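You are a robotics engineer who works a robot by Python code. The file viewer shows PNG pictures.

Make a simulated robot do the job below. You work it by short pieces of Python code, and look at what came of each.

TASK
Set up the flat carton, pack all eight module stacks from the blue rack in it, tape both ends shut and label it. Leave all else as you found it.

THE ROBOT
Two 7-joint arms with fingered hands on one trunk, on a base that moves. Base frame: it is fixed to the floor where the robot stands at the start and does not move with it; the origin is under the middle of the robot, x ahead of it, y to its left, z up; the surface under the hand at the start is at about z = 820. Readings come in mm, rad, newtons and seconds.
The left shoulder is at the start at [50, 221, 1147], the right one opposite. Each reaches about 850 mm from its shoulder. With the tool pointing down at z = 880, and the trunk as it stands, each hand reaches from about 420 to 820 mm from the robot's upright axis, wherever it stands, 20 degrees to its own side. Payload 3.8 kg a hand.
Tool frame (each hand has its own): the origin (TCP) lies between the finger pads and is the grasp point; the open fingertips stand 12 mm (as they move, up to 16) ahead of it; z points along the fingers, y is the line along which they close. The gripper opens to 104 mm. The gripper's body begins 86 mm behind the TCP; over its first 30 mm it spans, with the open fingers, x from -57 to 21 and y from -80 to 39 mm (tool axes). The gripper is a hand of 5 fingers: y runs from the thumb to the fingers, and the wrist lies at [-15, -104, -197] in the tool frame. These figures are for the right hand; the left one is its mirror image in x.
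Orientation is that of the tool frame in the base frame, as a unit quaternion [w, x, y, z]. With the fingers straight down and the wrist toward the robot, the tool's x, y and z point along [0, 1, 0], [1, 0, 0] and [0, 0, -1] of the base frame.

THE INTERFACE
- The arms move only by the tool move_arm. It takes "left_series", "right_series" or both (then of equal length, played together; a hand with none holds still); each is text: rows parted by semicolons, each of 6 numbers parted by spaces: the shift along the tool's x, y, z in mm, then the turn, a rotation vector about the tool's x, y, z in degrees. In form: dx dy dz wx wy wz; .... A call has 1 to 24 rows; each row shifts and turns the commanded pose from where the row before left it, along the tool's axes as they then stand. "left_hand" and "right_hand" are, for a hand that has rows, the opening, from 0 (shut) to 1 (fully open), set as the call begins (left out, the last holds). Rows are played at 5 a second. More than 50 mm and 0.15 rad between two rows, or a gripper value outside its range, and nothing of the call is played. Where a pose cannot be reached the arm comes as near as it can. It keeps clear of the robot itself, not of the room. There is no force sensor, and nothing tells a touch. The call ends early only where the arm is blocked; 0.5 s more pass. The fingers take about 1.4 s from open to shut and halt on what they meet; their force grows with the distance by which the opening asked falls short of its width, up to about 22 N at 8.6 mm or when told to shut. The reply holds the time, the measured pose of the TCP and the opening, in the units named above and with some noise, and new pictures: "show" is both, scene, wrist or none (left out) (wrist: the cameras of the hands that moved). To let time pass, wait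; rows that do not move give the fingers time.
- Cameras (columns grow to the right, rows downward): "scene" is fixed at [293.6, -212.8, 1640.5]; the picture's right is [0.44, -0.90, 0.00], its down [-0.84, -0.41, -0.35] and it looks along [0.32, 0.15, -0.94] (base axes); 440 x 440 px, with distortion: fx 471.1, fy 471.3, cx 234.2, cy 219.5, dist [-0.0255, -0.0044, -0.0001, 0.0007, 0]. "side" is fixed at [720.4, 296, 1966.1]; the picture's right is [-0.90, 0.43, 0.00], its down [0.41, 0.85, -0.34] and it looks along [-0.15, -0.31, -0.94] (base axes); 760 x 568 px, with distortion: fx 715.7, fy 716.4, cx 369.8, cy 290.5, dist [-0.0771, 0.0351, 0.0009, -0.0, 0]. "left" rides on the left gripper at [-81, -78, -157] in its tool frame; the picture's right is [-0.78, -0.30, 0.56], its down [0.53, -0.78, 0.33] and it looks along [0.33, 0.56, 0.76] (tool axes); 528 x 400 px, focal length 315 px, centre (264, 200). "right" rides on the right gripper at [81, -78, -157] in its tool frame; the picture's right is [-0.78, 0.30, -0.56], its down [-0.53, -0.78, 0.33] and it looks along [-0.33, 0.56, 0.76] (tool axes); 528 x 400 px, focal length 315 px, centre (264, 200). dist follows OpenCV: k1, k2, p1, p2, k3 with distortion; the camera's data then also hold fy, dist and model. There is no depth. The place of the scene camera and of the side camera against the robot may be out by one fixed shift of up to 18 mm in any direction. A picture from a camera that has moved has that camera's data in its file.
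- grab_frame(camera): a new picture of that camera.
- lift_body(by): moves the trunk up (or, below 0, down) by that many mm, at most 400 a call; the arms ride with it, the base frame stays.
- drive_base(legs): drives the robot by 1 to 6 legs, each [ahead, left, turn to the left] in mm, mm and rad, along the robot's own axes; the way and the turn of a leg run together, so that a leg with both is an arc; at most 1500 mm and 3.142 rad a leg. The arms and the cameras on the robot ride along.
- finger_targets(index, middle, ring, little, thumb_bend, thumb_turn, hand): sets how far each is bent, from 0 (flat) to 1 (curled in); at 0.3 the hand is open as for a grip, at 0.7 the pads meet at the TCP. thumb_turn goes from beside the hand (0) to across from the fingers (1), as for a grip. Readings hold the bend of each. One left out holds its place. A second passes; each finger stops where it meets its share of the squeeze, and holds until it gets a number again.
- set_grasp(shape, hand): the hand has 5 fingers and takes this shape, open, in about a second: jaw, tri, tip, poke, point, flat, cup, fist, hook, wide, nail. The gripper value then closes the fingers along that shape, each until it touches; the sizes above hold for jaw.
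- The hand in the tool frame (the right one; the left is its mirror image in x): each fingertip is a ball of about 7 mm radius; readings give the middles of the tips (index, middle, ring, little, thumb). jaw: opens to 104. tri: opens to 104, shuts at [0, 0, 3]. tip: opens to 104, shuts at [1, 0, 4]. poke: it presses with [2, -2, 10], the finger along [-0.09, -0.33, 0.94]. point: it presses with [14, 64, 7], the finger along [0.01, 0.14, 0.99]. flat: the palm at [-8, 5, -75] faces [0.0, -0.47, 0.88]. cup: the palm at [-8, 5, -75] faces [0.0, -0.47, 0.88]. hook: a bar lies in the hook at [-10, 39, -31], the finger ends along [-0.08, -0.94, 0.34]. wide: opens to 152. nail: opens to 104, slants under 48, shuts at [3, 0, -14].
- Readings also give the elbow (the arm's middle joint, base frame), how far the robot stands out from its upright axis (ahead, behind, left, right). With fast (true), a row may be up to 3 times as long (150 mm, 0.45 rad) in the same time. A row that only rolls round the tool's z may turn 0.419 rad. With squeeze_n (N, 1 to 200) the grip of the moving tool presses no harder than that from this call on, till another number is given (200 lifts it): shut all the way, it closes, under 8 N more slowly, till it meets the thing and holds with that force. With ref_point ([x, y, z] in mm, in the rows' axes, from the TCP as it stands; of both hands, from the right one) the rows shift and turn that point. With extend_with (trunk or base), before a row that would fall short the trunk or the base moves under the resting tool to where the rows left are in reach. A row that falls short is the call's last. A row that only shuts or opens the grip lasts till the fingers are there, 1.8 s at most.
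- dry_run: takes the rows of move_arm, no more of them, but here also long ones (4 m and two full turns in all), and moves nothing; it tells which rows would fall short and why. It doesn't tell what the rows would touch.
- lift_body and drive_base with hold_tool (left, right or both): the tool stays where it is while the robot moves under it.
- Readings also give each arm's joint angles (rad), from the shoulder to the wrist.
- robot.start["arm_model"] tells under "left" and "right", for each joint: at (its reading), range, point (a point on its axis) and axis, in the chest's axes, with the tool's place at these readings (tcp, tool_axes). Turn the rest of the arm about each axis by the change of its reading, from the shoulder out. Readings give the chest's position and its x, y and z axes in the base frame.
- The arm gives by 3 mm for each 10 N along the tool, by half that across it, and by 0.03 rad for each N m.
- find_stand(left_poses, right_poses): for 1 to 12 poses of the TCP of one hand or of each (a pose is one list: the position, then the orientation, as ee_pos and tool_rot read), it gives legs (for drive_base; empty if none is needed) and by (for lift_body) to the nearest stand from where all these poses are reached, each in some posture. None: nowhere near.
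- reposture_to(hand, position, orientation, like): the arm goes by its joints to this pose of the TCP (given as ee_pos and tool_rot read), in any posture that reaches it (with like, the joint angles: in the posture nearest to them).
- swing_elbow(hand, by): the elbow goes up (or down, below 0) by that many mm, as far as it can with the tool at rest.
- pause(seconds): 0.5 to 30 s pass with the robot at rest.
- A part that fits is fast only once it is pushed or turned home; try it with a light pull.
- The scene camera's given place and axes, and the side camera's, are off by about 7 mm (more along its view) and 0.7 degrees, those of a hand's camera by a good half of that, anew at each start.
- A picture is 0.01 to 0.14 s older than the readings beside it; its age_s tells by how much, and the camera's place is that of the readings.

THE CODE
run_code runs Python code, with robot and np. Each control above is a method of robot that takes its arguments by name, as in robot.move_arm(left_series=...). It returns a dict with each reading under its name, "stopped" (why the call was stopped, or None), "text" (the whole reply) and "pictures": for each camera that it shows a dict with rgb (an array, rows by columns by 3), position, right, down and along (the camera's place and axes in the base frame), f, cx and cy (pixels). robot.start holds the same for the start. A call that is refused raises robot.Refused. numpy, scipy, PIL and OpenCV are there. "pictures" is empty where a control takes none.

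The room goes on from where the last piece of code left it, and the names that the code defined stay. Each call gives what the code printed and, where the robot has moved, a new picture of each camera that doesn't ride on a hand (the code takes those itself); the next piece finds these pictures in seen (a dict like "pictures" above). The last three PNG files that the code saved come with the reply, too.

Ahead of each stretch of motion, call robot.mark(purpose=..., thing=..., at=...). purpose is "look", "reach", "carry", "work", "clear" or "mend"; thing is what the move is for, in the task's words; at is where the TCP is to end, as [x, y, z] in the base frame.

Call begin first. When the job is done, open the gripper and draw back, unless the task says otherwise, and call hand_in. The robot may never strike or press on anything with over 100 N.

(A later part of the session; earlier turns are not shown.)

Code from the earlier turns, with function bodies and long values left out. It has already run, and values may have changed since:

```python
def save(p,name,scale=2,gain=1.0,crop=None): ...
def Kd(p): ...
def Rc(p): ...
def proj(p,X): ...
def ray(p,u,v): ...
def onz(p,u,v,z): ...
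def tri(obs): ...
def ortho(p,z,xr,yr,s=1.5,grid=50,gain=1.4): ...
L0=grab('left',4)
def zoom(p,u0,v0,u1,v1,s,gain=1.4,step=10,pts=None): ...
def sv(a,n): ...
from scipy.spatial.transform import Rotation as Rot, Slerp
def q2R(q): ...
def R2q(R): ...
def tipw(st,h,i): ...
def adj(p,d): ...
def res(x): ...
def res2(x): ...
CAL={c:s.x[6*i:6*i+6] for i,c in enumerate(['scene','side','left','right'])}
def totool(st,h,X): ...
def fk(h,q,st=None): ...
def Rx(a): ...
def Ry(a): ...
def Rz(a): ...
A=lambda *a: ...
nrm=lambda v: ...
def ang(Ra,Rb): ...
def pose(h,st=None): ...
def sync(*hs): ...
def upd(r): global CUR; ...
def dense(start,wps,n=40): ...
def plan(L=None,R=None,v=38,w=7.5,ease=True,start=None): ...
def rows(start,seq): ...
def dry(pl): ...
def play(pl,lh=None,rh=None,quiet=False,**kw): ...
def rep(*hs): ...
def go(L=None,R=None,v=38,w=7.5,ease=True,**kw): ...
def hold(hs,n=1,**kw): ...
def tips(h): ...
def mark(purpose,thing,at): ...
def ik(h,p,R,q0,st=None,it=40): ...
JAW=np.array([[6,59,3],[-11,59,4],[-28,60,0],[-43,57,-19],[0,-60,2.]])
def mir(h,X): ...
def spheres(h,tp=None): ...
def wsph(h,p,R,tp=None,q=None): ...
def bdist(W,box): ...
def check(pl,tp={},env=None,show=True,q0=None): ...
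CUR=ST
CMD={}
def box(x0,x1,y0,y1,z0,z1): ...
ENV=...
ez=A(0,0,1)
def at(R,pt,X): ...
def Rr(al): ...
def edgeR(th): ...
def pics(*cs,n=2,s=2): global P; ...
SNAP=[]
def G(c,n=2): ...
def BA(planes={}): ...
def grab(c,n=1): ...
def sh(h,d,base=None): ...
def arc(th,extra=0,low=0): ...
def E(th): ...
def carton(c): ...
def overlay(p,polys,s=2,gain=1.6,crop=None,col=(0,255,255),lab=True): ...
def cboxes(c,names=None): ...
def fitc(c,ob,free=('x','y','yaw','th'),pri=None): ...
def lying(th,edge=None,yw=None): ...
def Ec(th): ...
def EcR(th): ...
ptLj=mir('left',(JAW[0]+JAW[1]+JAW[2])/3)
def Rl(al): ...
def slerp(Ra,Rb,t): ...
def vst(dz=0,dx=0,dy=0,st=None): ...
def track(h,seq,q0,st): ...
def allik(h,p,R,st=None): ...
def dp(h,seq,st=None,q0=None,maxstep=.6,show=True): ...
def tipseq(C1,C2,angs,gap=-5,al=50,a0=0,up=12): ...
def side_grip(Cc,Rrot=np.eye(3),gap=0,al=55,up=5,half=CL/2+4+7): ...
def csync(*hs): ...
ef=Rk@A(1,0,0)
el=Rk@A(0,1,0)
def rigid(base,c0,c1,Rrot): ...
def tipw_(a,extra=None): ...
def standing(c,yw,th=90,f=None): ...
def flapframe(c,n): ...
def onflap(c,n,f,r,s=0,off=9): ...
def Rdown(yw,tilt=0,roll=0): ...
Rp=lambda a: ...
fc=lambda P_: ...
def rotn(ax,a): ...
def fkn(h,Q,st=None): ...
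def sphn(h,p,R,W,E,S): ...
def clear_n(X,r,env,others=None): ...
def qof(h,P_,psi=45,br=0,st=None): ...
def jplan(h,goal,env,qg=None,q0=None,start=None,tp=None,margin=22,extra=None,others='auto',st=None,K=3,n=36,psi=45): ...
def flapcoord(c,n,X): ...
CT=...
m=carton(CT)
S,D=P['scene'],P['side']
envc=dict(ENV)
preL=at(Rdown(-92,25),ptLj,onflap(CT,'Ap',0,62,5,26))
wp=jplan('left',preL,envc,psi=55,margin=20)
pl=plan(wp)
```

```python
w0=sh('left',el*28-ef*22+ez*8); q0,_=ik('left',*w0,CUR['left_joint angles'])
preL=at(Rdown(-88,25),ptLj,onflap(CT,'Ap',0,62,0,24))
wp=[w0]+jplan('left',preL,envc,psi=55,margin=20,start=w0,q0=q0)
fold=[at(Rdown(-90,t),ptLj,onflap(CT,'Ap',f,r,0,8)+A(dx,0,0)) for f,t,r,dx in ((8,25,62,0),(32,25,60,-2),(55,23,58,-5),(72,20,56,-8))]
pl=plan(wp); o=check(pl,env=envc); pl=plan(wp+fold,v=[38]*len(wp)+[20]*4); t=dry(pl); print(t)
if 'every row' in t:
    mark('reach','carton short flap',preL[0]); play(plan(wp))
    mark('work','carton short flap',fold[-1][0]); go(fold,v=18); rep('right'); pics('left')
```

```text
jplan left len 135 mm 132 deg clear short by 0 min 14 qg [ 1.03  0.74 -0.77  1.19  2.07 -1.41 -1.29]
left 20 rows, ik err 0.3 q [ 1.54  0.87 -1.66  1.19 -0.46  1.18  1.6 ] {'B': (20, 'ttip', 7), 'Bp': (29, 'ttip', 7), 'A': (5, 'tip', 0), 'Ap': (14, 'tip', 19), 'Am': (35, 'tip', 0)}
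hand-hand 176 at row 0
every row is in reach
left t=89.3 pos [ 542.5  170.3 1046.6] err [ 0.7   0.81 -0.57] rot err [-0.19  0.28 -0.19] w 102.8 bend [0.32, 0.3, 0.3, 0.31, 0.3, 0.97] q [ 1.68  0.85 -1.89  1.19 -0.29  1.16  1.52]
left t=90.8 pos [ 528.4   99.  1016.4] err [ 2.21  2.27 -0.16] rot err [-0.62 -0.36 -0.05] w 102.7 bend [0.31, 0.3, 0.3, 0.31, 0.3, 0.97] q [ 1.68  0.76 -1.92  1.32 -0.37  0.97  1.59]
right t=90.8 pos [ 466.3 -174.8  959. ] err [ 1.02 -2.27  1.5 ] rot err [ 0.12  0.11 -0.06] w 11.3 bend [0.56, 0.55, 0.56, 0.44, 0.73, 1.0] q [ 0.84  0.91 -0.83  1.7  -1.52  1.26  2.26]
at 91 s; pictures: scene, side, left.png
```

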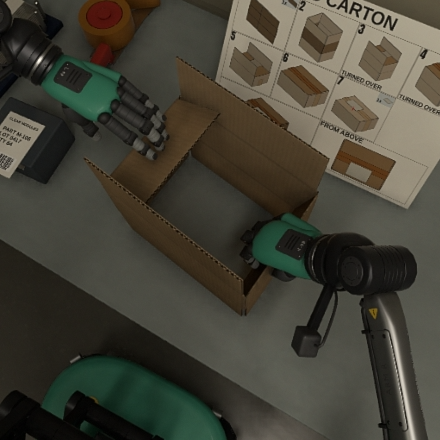

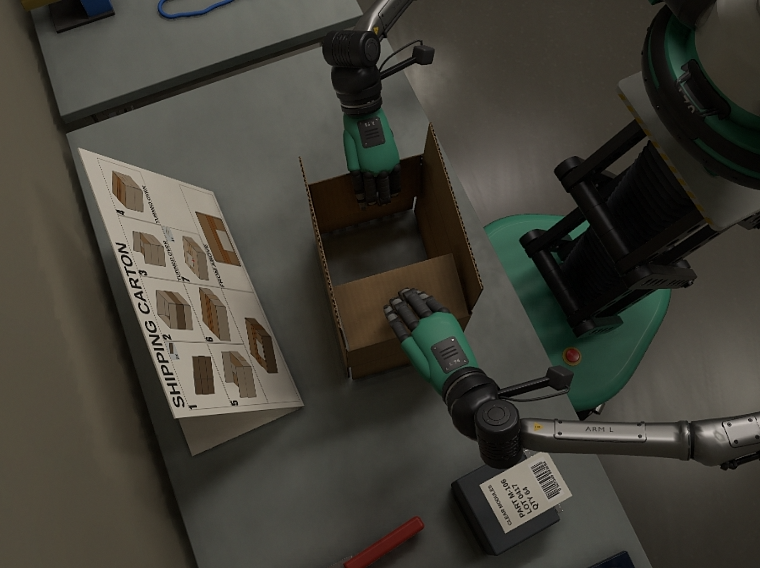

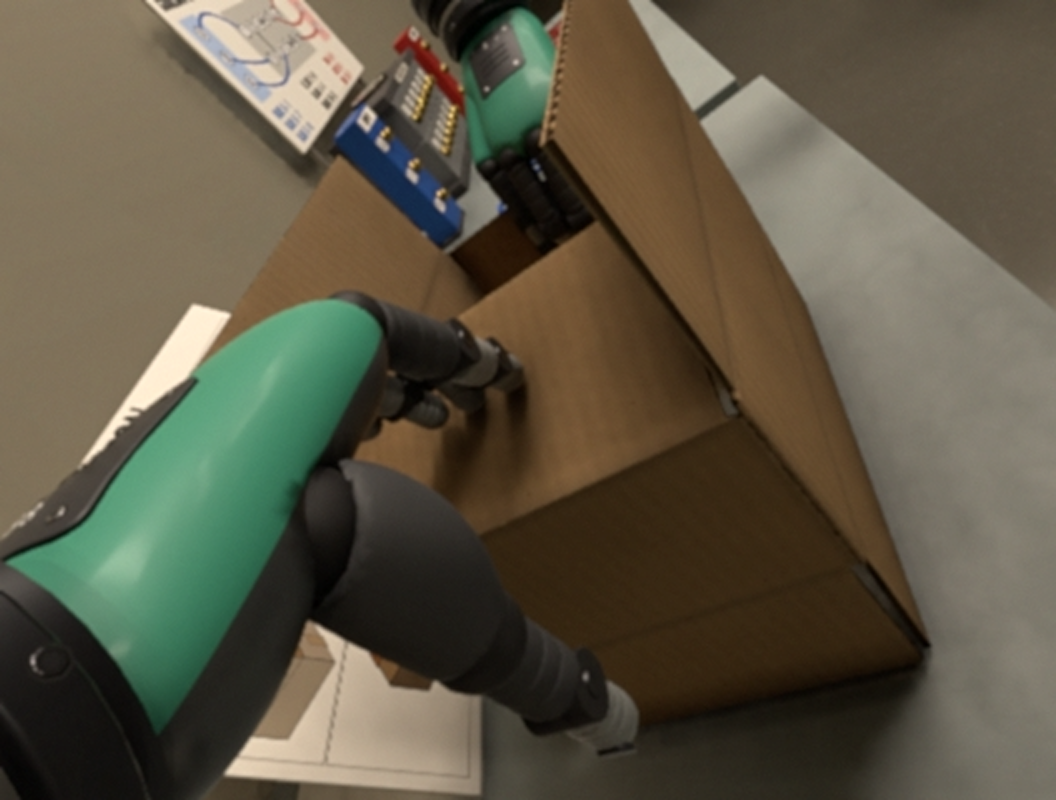

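```python
S,D=P['scene'],P['side']
CT=fitc(standing((520,-46,961.5),-12,93,{'Dp':172,'Ap':65}),[(S,'Bp',2,84,158),(S,'Bp',3,241,280),(S,'Cp',3,176,57),(S,'Cp',2,326,158),(S,'Bm',3,242,315),(S,'Ap',2,220,115),(D,'Bp',2,483,288),(D,'Bp',3,431,123),(D,'Cp',2,300,157),(D,'Cm',3,349,378),(D,'Ap',2,335,288),(D,'Ap',3,452,253),(P['left'],'Bp',2,273,72),(P['left'],'Bm',2,465,322),(P['left'],'Cp',2,171,78),(P['left'],'Ap',0,367,207)][:-1],('x','y','yaw','th','Ap','Bp','Cp'))
print([np.round(flapcoord(CT,'Ap',t),1) for t in tips('left')[:3]])
mid,e,up,nin=flapframe(CT,'Ap')
s_=np.mean([flapcoord(CT,'Ap',t)[0] for t in tips('left')[:3]])
wp=[at(Rdown(-94,t),ptLj,onflap(CT,'Ap',f,r,s_+ds,8)) for f,t,r,ds in ((82,17,56,-3),(96,12,56,-4),(112,7,56,-4),(124,3,56,-4))]
mark('work','carton short flap',wp[-1][0]); go(wp,v=14); pics('left')
```

```text
fit rms 1.14 t [519.56 -46.97 961.5 ] th 93.7 {'x': -0.4, 'y': -1.0, 'yaw': -0.4, 'th': 0.7, 'Ap': 6.4, 'Bp': -1.1, 'Cp': -2.5}
[array([-20.1,  45.4,  59.2]), array([-1.9, 47.6, 57.8]), array([12.6, 46.5, 52. ])]
left t=92.2 pos [523.7  91.4 985.5] err [-2.31 -0.56  1.46] rot err [-0.44  0.03  0.1 ] w 101.4 bend [0.31, 0.29, 0.3, 0.31, 0.3, 0.97] q [ 1.78  0.6  -2.07  1.29 -0.57  0.96  1.76]
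at 92 s; pictures: scene, side, left.png
```

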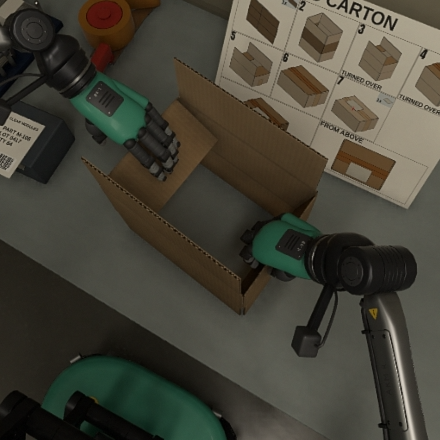

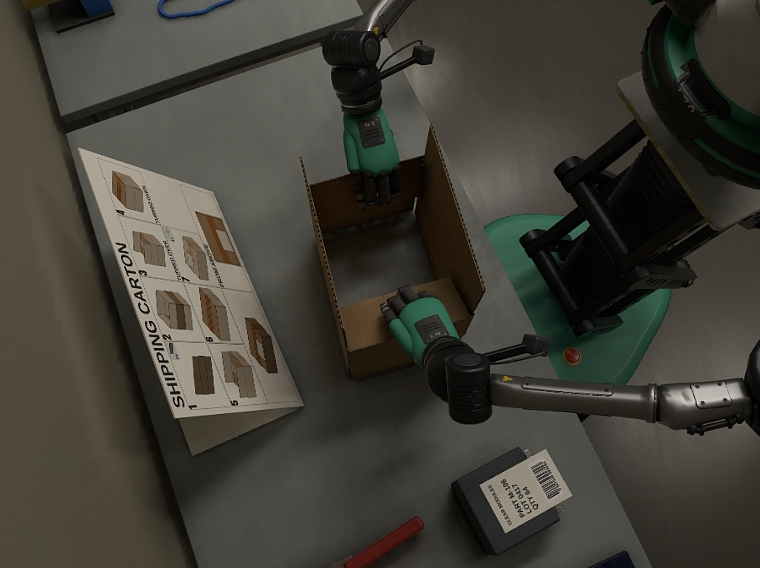

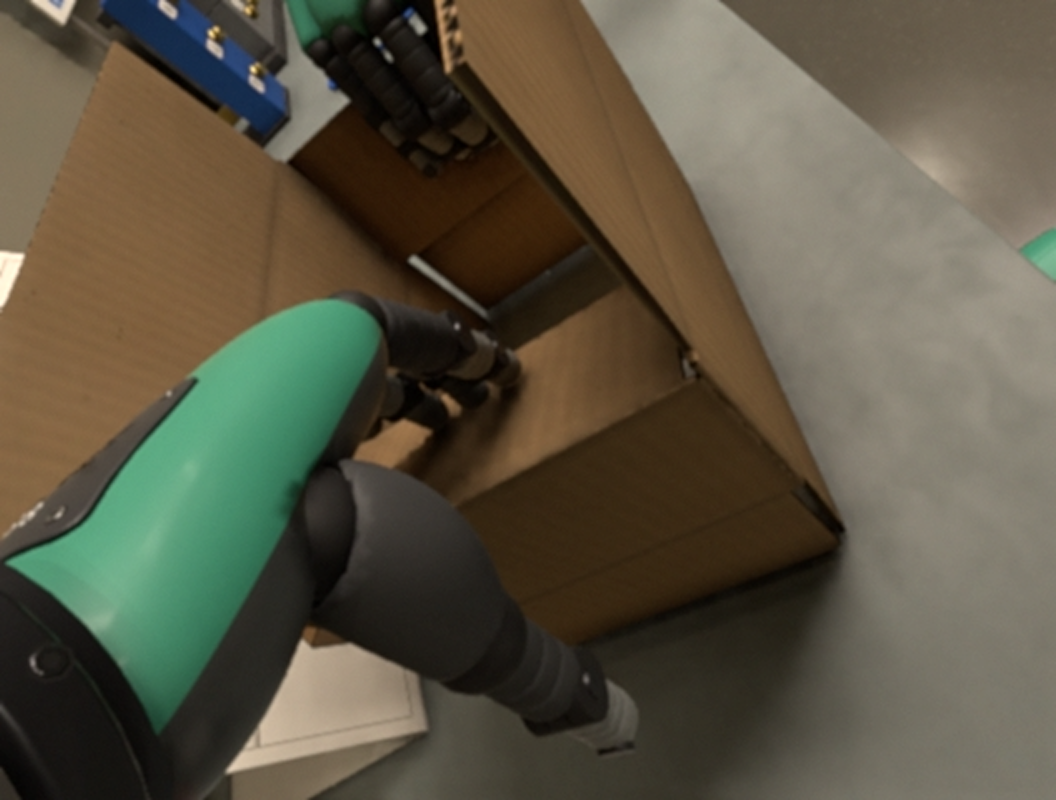

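```python
wp=[at(Rdown(-96,t),ptLj,onflap(CT,'Ap',f,r,s_-4,8)) for f,t,r in ((140,-3,57),(156,-9,58),(172,-14,58))]
pl=plan(wp,v=16); check(pl,env={k:v for k,v in cboxes(CT).items() if k in('A','B','Bp','C','Cp')}); print(dry(pl))
mark('work','carton short flap',wp[-1][0]); play(pl); pics(); save(P['side'],'a.png',3,1.8,(250,60,560,420))
midD,eD,upD,ninD=flapframe(CT,'Dp')
r0=CMD['right']
lw=[at(Rdown(-96,t),ptLj,onflap(CT,'Ap',f,r,s_-4,o)) for f,t,r,o in ((150,-8,58,10),(120,0,58,12),(95,5,58,14),(70,10,60,16))]
rw=[sh('right',-ninD*12+ez*2),sh('right',-ninD*16+ez*22),sh('right',-ninD*10+ez*52),sh('right',-ninD*10+ez*82)]
mark('clear','carton short flap',rw[-1][0]); go(lw,rw,v=[9,12,20,25],rh=1.0); pics('left','right')
```

```text
left 4 rows, ik err 0.3 q [ 1.83  0.5  -2.13  1.25 -0.83  1.04  1.93] {'A': (-2, 'finger', 3)}
hand-hand 160 at row 0
every row is in reach
left t=93.5 pos [533.5 124.6 971.5] err [0.32 0.3  1.7 ] rot err [-0.33 -0.17 -0.03] w 101.8 bend [0.3, 0.3, 0.3, 0.31, 0.3, 0.97] q [ 1.88  0.48 -2.22  1.26 -0.74  1.    1.89]
left t=95.8 pos [ 526.8   93.2 1037.5] err [-1.25  1.58  0.45] rot err [ 0.   -0.08 -0.21] w 103.5 bend [0.3, 0.3, 0.3, 0.31, 0.3, 0.97] q [ 1.8   0.65 -1.98  1.28 -0.5   1.07  1.71]
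right t=95.8 pos [ 465.3 -181.4 1037.8] err [ 1.55  1.01 -1.7 ] rot err [0.24 0.1  0.05] w 96.8 bend [0.31, 0.3, 0.3, 0.3, 0.35, 0.97] q [ 0.96  0.94 -0.77  1.74 -1.44  1.4   2.35]
at 97 s; pictures: scene, side, a.png, left.png, right.png
```

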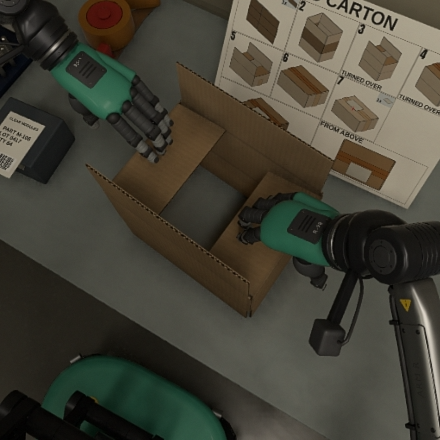

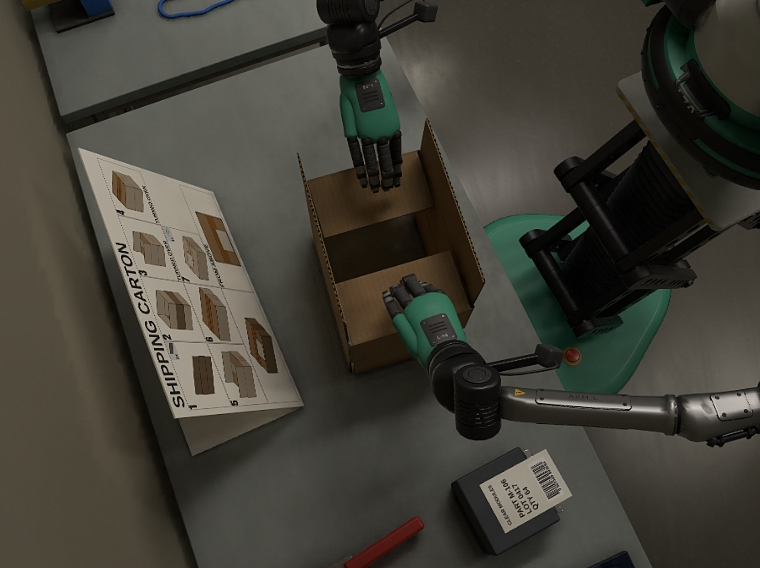

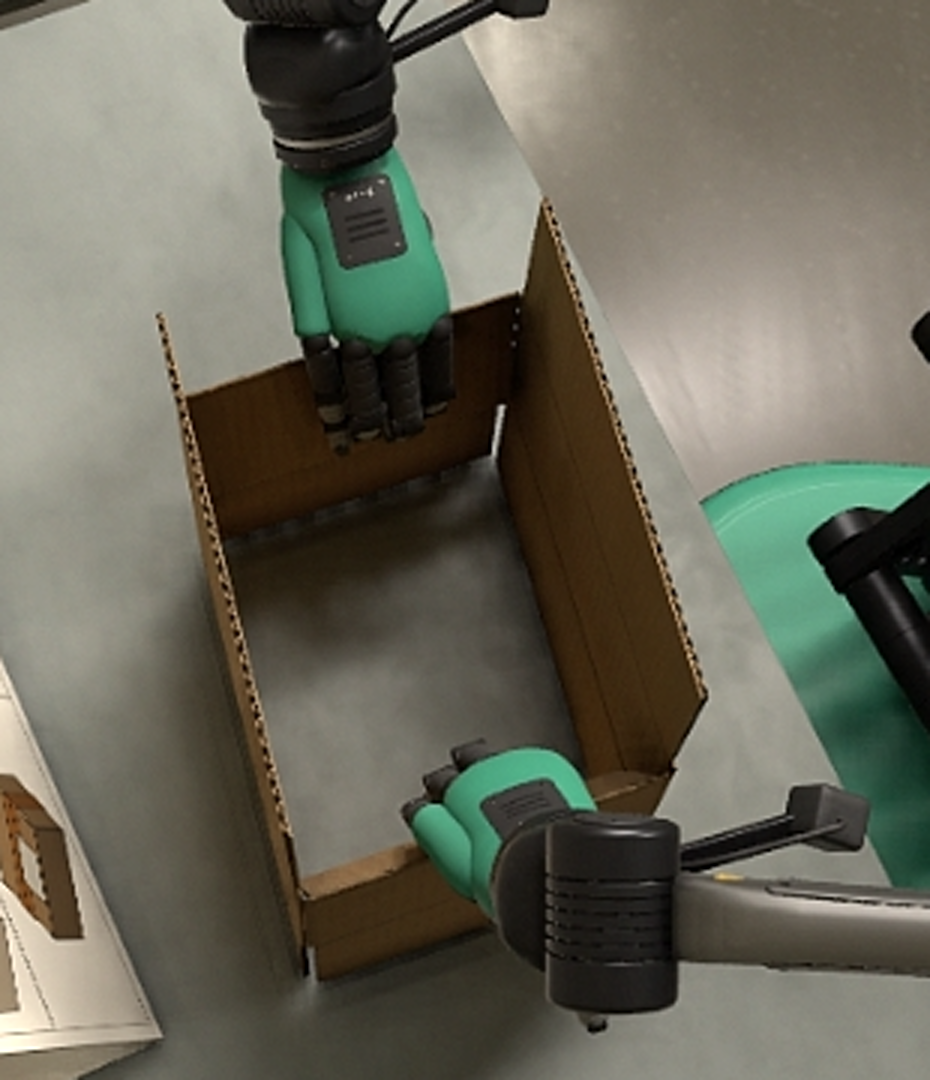

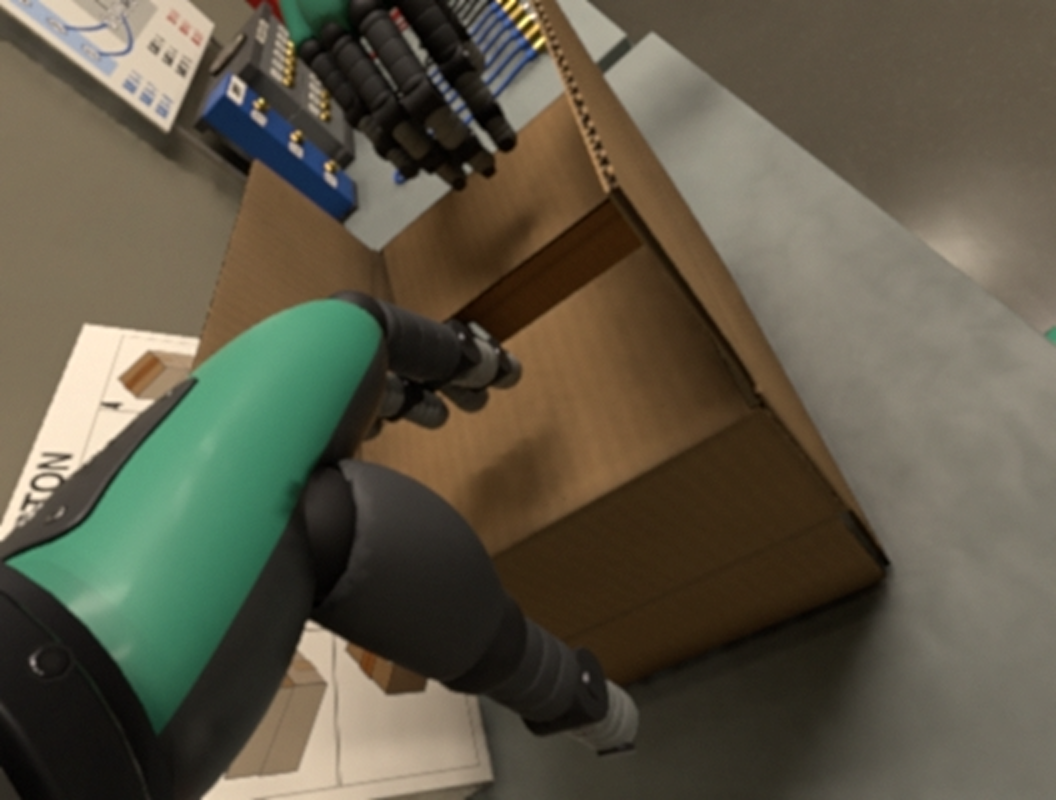

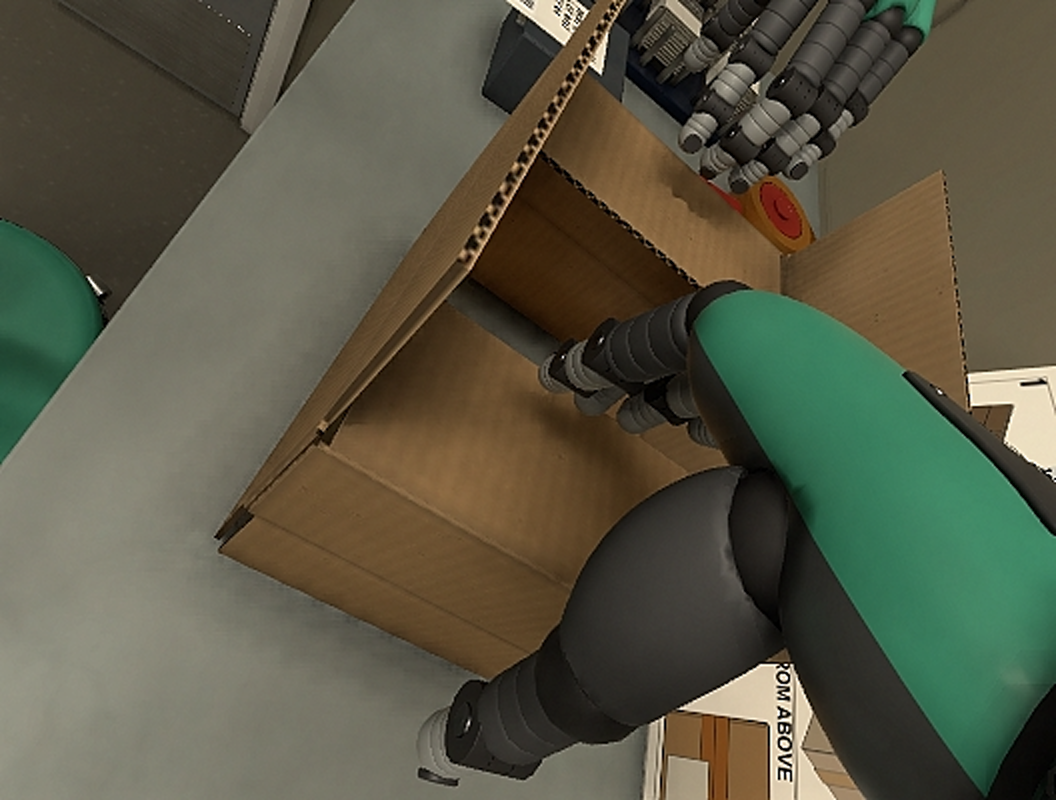

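```python
pics(); S,D=P['scene'],P['side']
CT=fitc(standing((520,-52,961.5),-11,92,{'Dp':90,'Ap':90}),[(S,'Bp',2,86,164),(S,'Bp',3,249,285),(S,'Cp',3,177,63),(S,'Cp',2,333,159),(S,'Bm',3,249,317),(S,'Ap',2,224,131),(S,'Dp',3,272,169),(D,'Bp',2,484,283),(D,'Bp',3,426,119),(D,'Cp',2,298,153),(D,'Cm',3,352,373),(D,'Ap',2,335,284),(D,'Ap',3,449,250),(D,'Dp',3,324,238),(D,'Dp',2,433,206),(P['left'],'Bp',2,306,95),(P['left'],'Bm',2,444,283),(P['left'],'Cp',2,127,80),(P['right'],'Bp',3,232,130),(P['right'],'Bm',3,108,269),(P['right'],'Cp',3,471,86)],('x','y','yaw','th','Ap','Dp','Bp','Cp','Bm','Cm'))
m=carton(CT); print(CT['f'])
sv(overlay(P['left'],m,2,2),'a.png');sv(overlay(D,m,3,2,crop=(280,90,520,400)),'b.png'); sv(overlay(P['right'],m,2,2),'c.png')
```

```text
fit rms 1.82 t [518.06 -53.91 961.5 ] th 91.2 {'x': -1.9, 'y': -1.9, 'yaw': 0.7, 'th': -0.8, 'Ap': -2.2, 'Dp': 13.3, 'Bp': -1.5, 'Cp': -1.9, 'Bm': 0.6, 'Cm': 1.0}
{'Dp': np.float64(103.27432324435169), 'Ap': np.float64(87.81931905075974), 'Bp': np.float64(-1.4565758590768287), 'Cp': np.float64(-1.9059785187357225), 'Bm': np.float64(0.6268785557583036), 'Cm': np.float64(0.9893820634666992)}
at 101 s; pictures: a.png, b.png, c.png
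```

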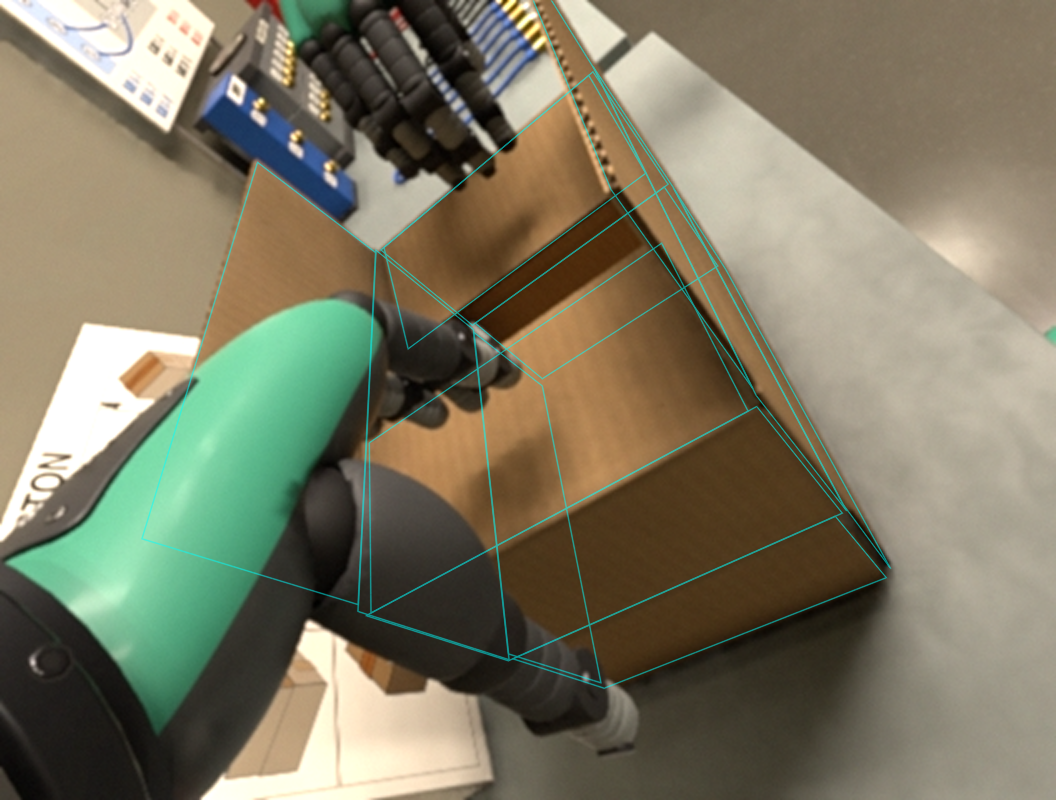

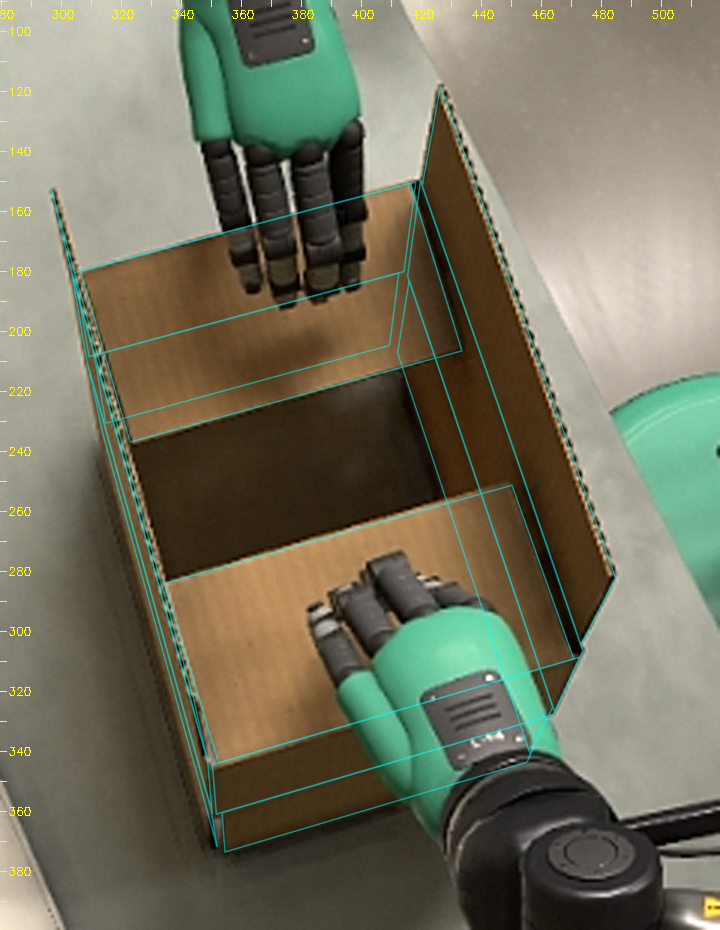

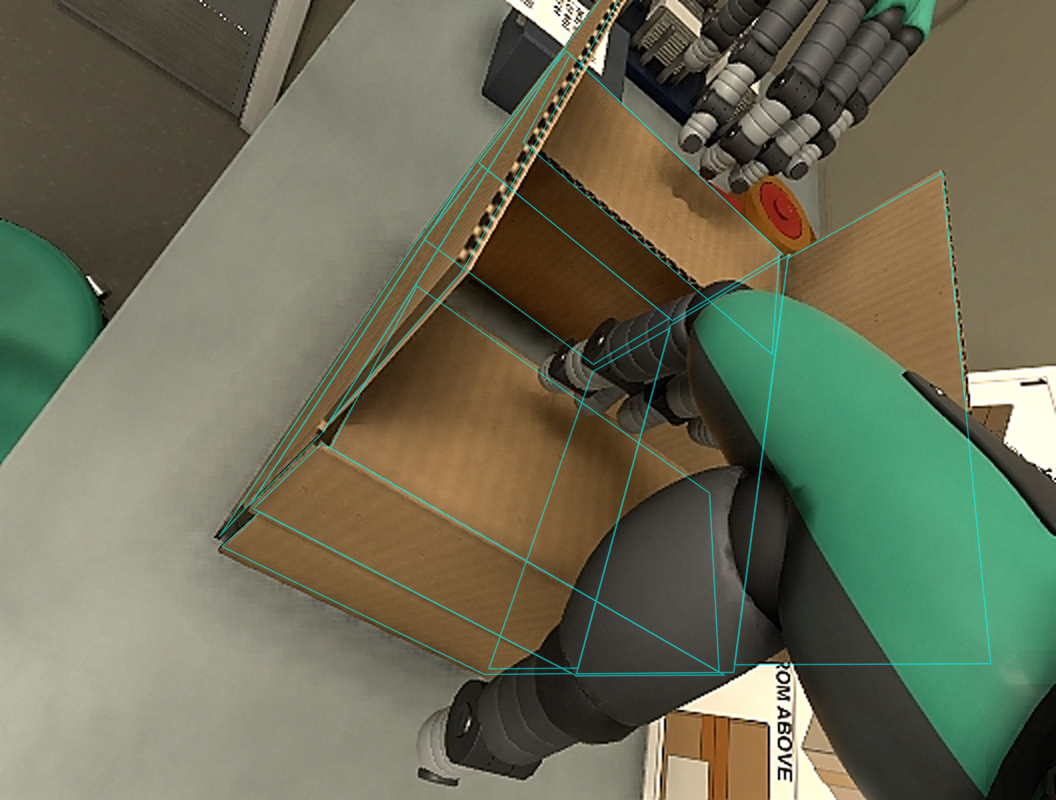

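```python
for i,(st,p) in enumerate(SNAP): print(i,st['time_s'],end='; ')
i1=[i for i,(st,p) in enumerate(SNAP) if abs(st['time_s']-74.9)<.1][0]; LG=SNAP[i1][1]['left']
i2=[i for i,(st,p) in enumerate(SNAP) if abs(st['time_s']-12.4)<.1][0]
sv(zoom(LG,0,0,160,80,8,2.2),'a.png'); sv(zoom(P['right'],335,65,425,140,10,2.0),'b.png')
L1=adj(L0,CAL['left'])
sv(np.hstack([ortho(L1,872,(760,990),(270,450),3.5,25,2.2),ortho(P['scene'],872,(760,990),(270,450),3.5,25,2.2)]),'c.png')
```

```text
0 4.4; 1 4.4; 2 4.4; 3 5.5; 4 6.5; 5 8.4; 6 8.4; 7 10.1; 8 10.1; 9 12.4; 10 15.0; 11 17.4; 12 20.7; 13 22.4; 14 24.2; 15 25.2; 16 33.7; 17 35.4; 18 37.9; 19 39.7; 20 51.3; 21 56.9; 22 64.1; 23 67.8; 24 73.3; 25 74.9; 26 76.6; 27 77.6; 28 79.0; 29 82.2; 30 83.0; 31 83.8; 32 83.8; 33 90.8; 34 92.2; 35 93.5; 36 95.8; 37 95.8;
at 101 s; pictures: a.png, b.png, c.png
```

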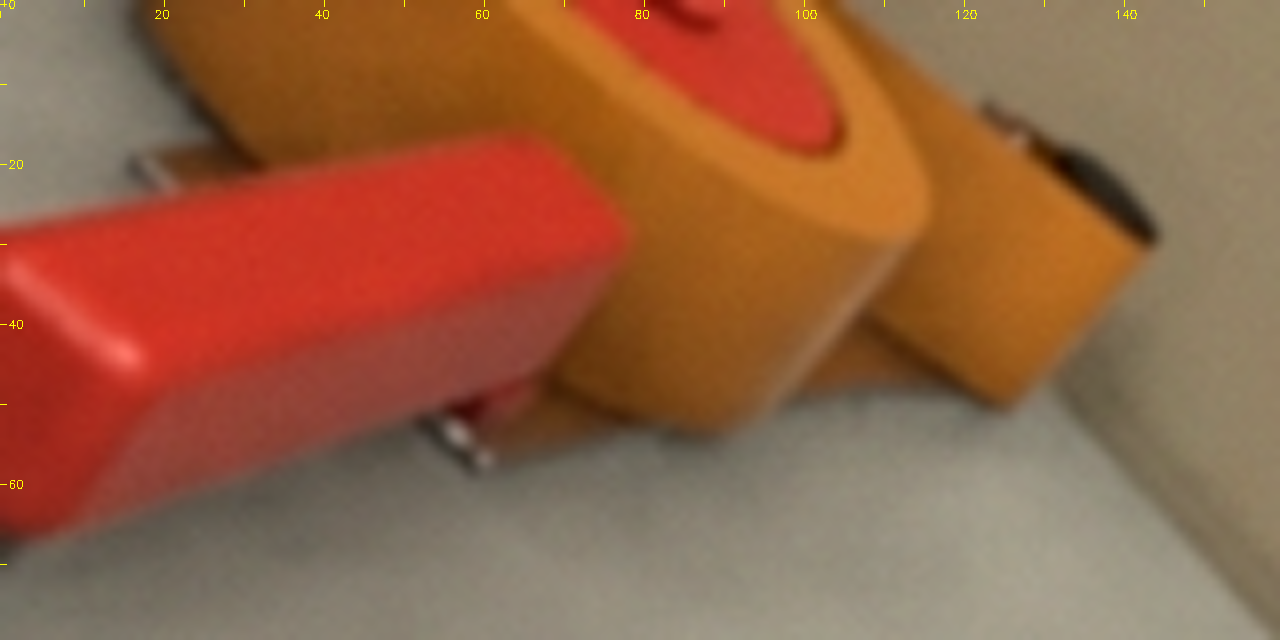

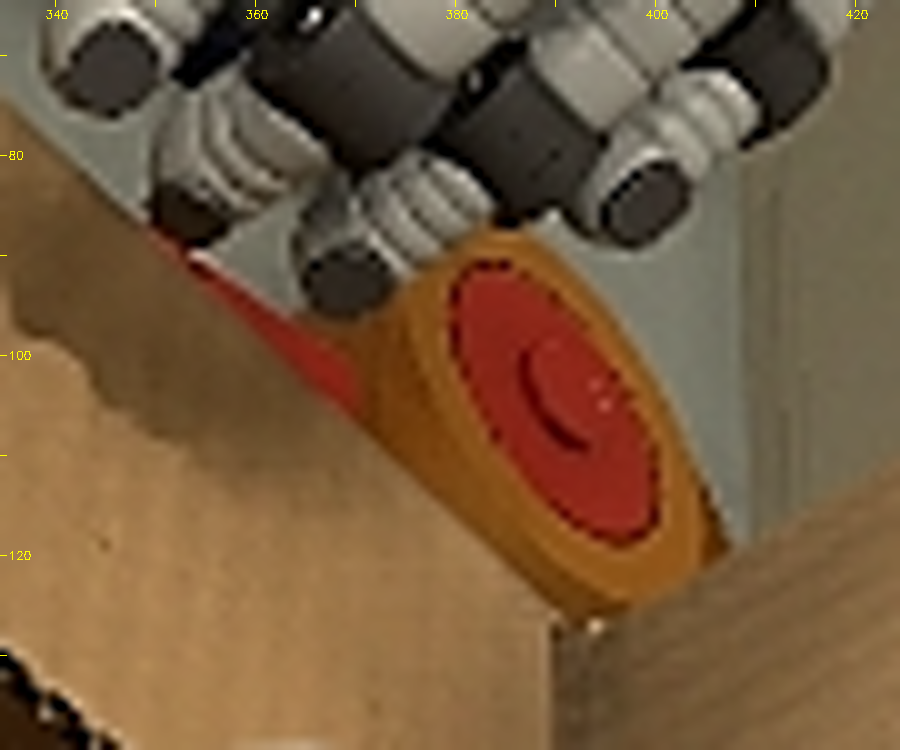

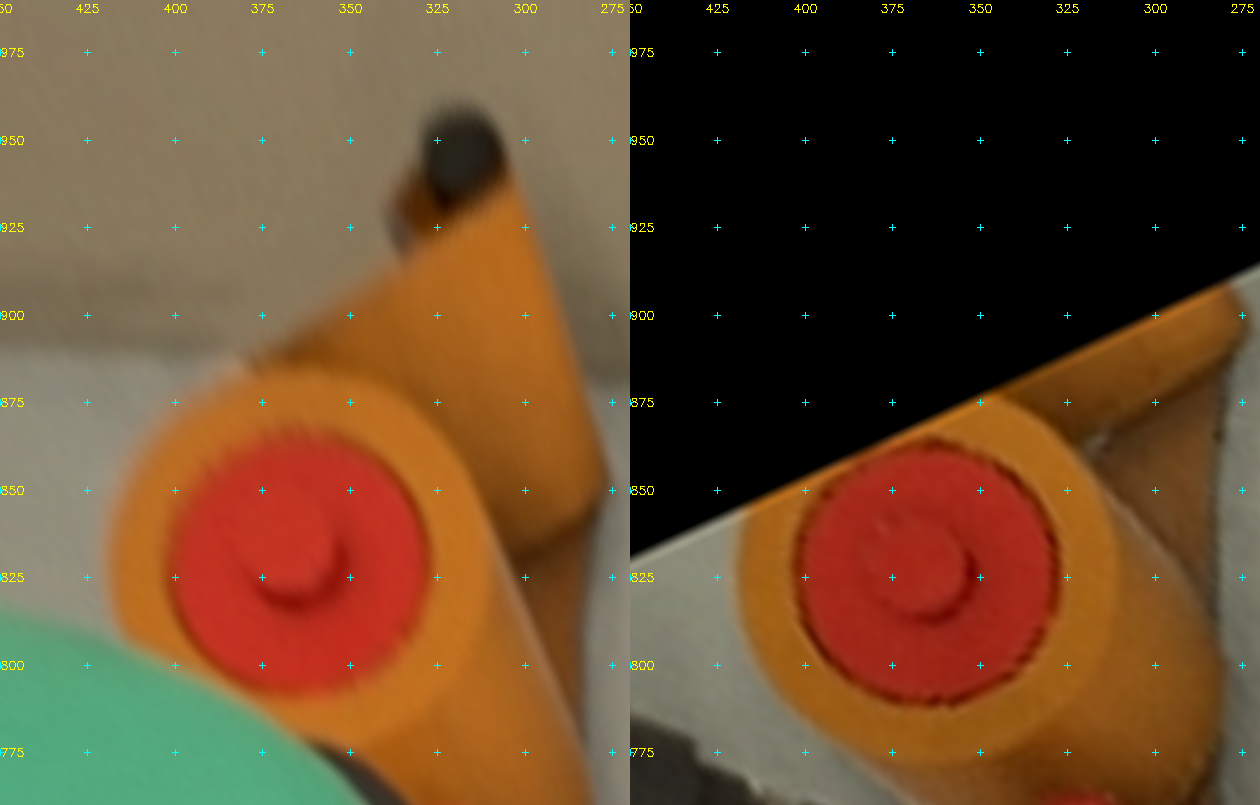

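```python
yaw=-10.3; Rk=Rz(yaw); ef=Rk@A(1,0,0); el=Rk@A(0,1,0)
CT['f']={'Dp':103,'Ap':88}
def touch(h,R,pt,c,n,f,r,s,gap=0,tp=None):
    S_,N=spheres(h,tp); c2={**c,'f':{**c['f'],n:f}}; b=cboxes(c2,[n])[n]; lo,hi=-30,120
    for i in range(16):
        o=(lo+hi)/2; p,_=at(R,pt,onflap(c,n,f,r,s,o)); W=S_.copy(); W[:,:3]=S_[:,:3]@R.T+p
        if bdist(W,b).min()>gap: hi=o
        else: lo=o
    return at(R,pt,onflap(c,n,f,r,s,hi))
JL=mir('left',JAW)
lean=lambda a: Rot.from_rotvec(-el*np.radians(a)).as_matrix()  # + = tool z leans forward
RR=lambda a: lean(a)@Rdown(yaw+90,0); RLf=lambda a: lean(a)@Rdown(yaw-90,0)
fr=[touch('right',RR(a),JAW[2],CT,'Bp',f,r,-25,g,JAW) for f,a,r,g in ((0,18,58,14),(0,18,58,0),(22,17,60,0),(45,14,63,0),(68,8,66,0),(91,2,68,-1))]
fl=[touch('left',RLf(a),JL[0],CT,'Cp',f,r,25,g,JL) for f,a,r,g in ((0,-3,68,14),(0,-3,68,0),(22,0,68,0),(45,3,68,0),(68,5,68,0),(91,5,68,-1))]
r0=CMD['right']; l0=CMD['left']
ar=[(A(r0[0][0]-12,r0[0][1]+15,1115),RR(6)),(fr[0][0]+A(18,0,0)*1+ez*(1137-fr[0][0][2]),RR(14)),fr[0]]
al=[(A(l0[0][0]+10,l0[0][1]-20,1112),RLf(0)),(fl[0][0]+A(-10,0,0)+ez*(1130-fl[0][0][2]),RLf(-2)),fl[0]]
envc=dict(ENV); envc.update(cboxes(CT))
pl=plan(al,ar); check(pl,env=envc); pl2=plan(al+fl[1:],ar+fr[1:]); check(pl2); print(dry(pl2)); print([f[0] for f in fr],[f[0] for f in fl])
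```

```text
left 9 rows, ik err 66.7 q [ 1.72 -0.08 -2.17  0.2  -0.31  1.47  1.63] {'Cp': (14, 'tip', 8), 'Ap': (43, 'tip', 0)}
right 9 rows, ik err 0.1 q [ 0.89  1.21 -0.82  2.45 -1.77  1.09  2.79] {'Bp': (15, 'tip', 8)}
hand-hand 100 at row 7
left 12 rows, ik err 195.6 q [ 1.87  0.32 -2.15  1.07 -0.44  1.    1.68] {}
right 12 rows, ik err 0.1 q [ 1.05  0.95 -0.97  1.86 -1.5   1.22  2.5 ] {}
hand-hand 57 at row 11
left hand would fall short: row 5, 6, 7 (row 5: the arm is stretched; short by 19.0 mm and 0.0 rad; another posture of the arm reaches the last pose; with extend_with the robot looks for a place from which the rows are in reach)
[array([ 355.92, -112.85, 1061.85]), array([ 369.69, -115.35, 1061.85]), array([ 400.55, -120.94, 1063.24]), array([ 423.79, -125.15, 1056.5 ]), array([ 442.5 , -128.54, 1041.49]), array([ 452.4 , -130.33, 1023.02])] [array([ 652.33,    9.07, 1083.18]), array([ 638.56,   11.56, 1083.18]), array([ 611.99,   16.38, 1081.85]), array([ 587.67,   20.78, 1070.12]), array([ 569.95,   23.99, 1049.64]), array([ 561.71,   25.49, 1022.63])]
at 103 s; pictures: scene, side
```

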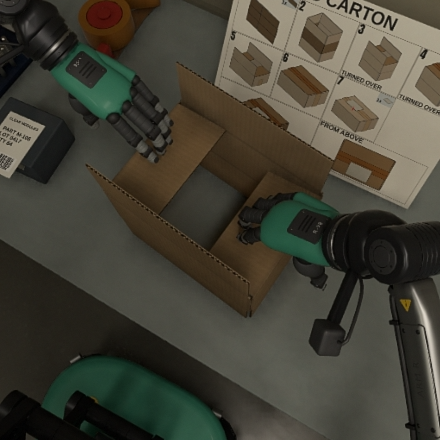

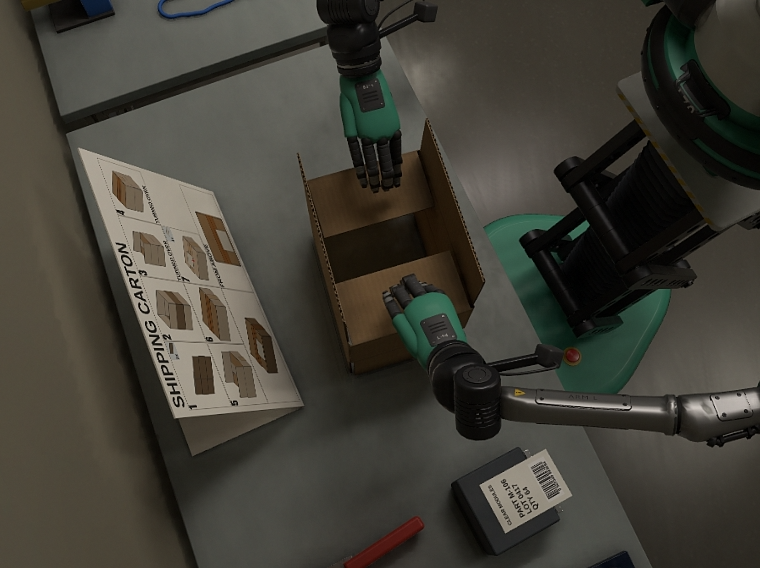

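```python
import os
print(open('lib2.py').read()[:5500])
import inspect
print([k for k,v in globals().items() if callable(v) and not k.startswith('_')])
print({k:v for k,v in CUR.items() if k not in('text','pictures')})
```

```text
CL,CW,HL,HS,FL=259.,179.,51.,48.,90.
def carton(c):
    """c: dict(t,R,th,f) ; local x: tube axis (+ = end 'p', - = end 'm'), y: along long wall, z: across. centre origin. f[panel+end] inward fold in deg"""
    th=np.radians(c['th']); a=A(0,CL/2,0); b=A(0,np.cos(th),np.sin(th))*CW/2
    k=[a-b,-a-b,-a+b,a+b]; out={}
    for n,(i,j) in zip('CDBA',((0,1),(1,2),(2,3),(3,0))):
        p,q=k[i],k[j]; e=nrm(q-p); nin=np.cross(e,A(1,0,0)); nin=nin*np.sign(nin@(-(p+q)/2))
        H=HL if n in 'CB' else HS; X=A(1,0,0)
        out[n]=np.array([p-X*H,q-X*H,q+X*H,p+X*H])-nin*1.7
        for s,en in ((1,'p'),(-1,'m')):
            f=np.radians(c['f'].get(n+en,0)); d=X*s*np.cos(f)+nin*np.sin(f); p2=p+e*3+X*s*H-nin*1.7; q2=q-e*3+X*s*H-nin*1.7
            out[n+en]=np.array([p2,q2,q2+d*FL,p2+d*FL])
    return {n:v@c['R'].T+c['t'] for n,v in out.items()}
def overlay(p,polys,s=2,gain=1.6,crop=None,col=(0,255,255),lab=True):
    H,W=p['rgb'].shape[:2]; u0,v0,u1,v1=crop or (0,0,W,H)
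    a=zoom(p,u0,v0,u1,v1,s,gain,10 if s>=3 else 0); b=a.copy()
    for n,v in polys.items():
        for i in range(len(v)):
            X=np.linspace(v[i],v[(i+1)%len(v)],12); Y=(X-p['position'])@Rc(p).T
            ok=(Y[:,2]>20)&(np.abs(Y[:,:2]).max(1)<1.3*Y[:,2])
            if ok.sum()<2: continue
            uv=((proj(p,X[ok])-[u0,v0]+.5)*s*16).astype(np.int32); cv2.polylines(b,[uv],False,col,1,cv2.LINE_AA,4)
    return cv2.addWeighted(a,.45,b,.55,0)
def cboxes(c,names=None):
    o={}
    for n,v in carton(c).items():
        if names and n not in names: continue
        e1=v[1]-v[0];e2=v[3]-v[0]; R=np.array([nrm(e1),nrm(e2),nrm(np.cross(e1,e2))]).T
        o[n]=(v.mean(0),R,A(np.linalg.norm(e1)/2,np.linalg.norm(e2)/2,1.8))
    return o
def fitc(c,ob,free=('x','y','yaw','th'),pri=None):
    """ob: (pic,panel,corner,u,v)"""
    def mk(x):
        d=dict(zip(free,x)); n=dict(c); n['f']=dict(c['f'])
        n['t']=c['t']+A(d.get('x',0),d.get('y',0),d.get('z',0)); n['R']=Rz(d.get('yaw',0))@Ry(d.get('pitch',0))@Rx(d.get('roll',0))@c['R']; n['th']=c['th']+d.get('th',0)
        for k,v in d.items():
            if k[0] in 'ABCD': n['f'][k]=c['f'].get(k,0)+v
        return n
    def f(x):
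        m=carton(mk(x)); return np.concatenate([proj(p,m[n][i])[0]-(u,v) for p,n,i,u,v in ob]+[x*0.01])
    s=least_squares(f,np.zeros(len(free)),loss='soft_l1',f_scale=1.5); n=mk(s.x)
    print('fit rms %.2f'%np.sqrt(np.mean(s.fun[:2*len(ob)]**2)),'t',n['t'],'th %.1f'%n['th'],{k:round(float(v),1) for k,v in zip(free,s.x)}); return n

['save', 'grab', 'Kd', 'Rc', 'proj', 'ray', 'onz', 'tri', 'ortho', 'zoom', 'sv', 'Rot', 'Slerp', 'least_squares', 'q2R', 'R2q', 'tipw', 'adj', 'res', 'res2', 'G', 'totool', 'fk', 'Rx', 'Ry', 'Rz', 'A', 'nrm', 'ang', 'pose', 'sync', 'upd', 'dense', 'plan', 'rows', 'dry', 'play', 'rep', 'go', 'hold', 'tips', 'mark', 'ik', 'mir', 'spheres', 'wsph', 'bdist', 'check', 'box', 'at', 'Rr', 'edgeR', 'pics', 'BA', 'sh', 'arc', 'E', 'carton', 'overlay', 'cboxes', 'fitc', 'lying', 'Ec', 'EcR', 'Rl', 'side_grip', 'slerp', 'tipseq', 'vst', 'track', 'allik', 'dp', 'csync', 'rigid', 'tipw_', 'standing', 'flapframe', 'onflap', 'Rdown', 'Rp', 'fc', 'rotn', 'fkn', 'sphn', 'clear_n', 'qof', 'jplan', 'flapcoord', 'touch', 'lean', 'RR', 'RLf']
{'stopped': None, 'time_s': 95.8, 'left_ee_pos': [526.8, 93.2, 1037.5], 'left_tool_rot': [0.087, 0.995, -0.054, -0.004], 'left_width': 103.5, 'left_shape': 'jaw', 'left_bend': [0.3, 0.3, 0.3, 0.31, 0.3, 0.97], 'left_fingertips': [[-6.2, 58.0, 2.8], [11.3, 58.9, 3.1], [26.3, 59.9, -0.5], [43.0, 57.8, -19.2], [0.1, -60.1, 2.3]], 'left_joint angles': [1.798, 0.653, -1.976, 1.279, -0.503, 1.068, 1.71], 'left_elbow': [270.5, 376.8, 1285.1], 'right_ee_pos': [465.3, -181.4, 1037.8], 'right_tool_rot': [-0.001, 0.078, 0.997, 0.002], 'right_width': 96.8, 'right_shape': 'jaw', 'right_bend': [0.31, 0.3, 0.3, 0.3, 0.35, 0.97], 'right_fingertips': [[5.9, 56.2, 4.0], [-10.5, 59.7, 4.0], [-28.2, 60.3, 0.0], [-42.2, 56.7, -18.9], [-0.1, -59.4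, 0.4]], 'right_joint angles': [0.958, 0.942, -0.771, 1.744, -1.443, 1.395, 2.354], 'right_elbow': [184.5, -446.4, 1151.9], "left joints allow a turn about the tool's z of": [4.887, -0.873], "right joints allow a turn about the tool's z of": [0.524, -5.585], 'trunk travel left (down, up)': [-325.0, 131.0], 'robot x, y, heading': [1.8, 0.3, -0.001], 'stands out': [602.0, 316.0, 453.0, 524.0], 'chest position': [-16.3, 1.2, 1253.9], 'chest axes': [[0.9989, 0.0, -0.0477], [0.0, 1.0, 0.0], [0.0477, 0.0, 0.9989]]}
at 103 s; pictures: none, as the robot has not moved
```

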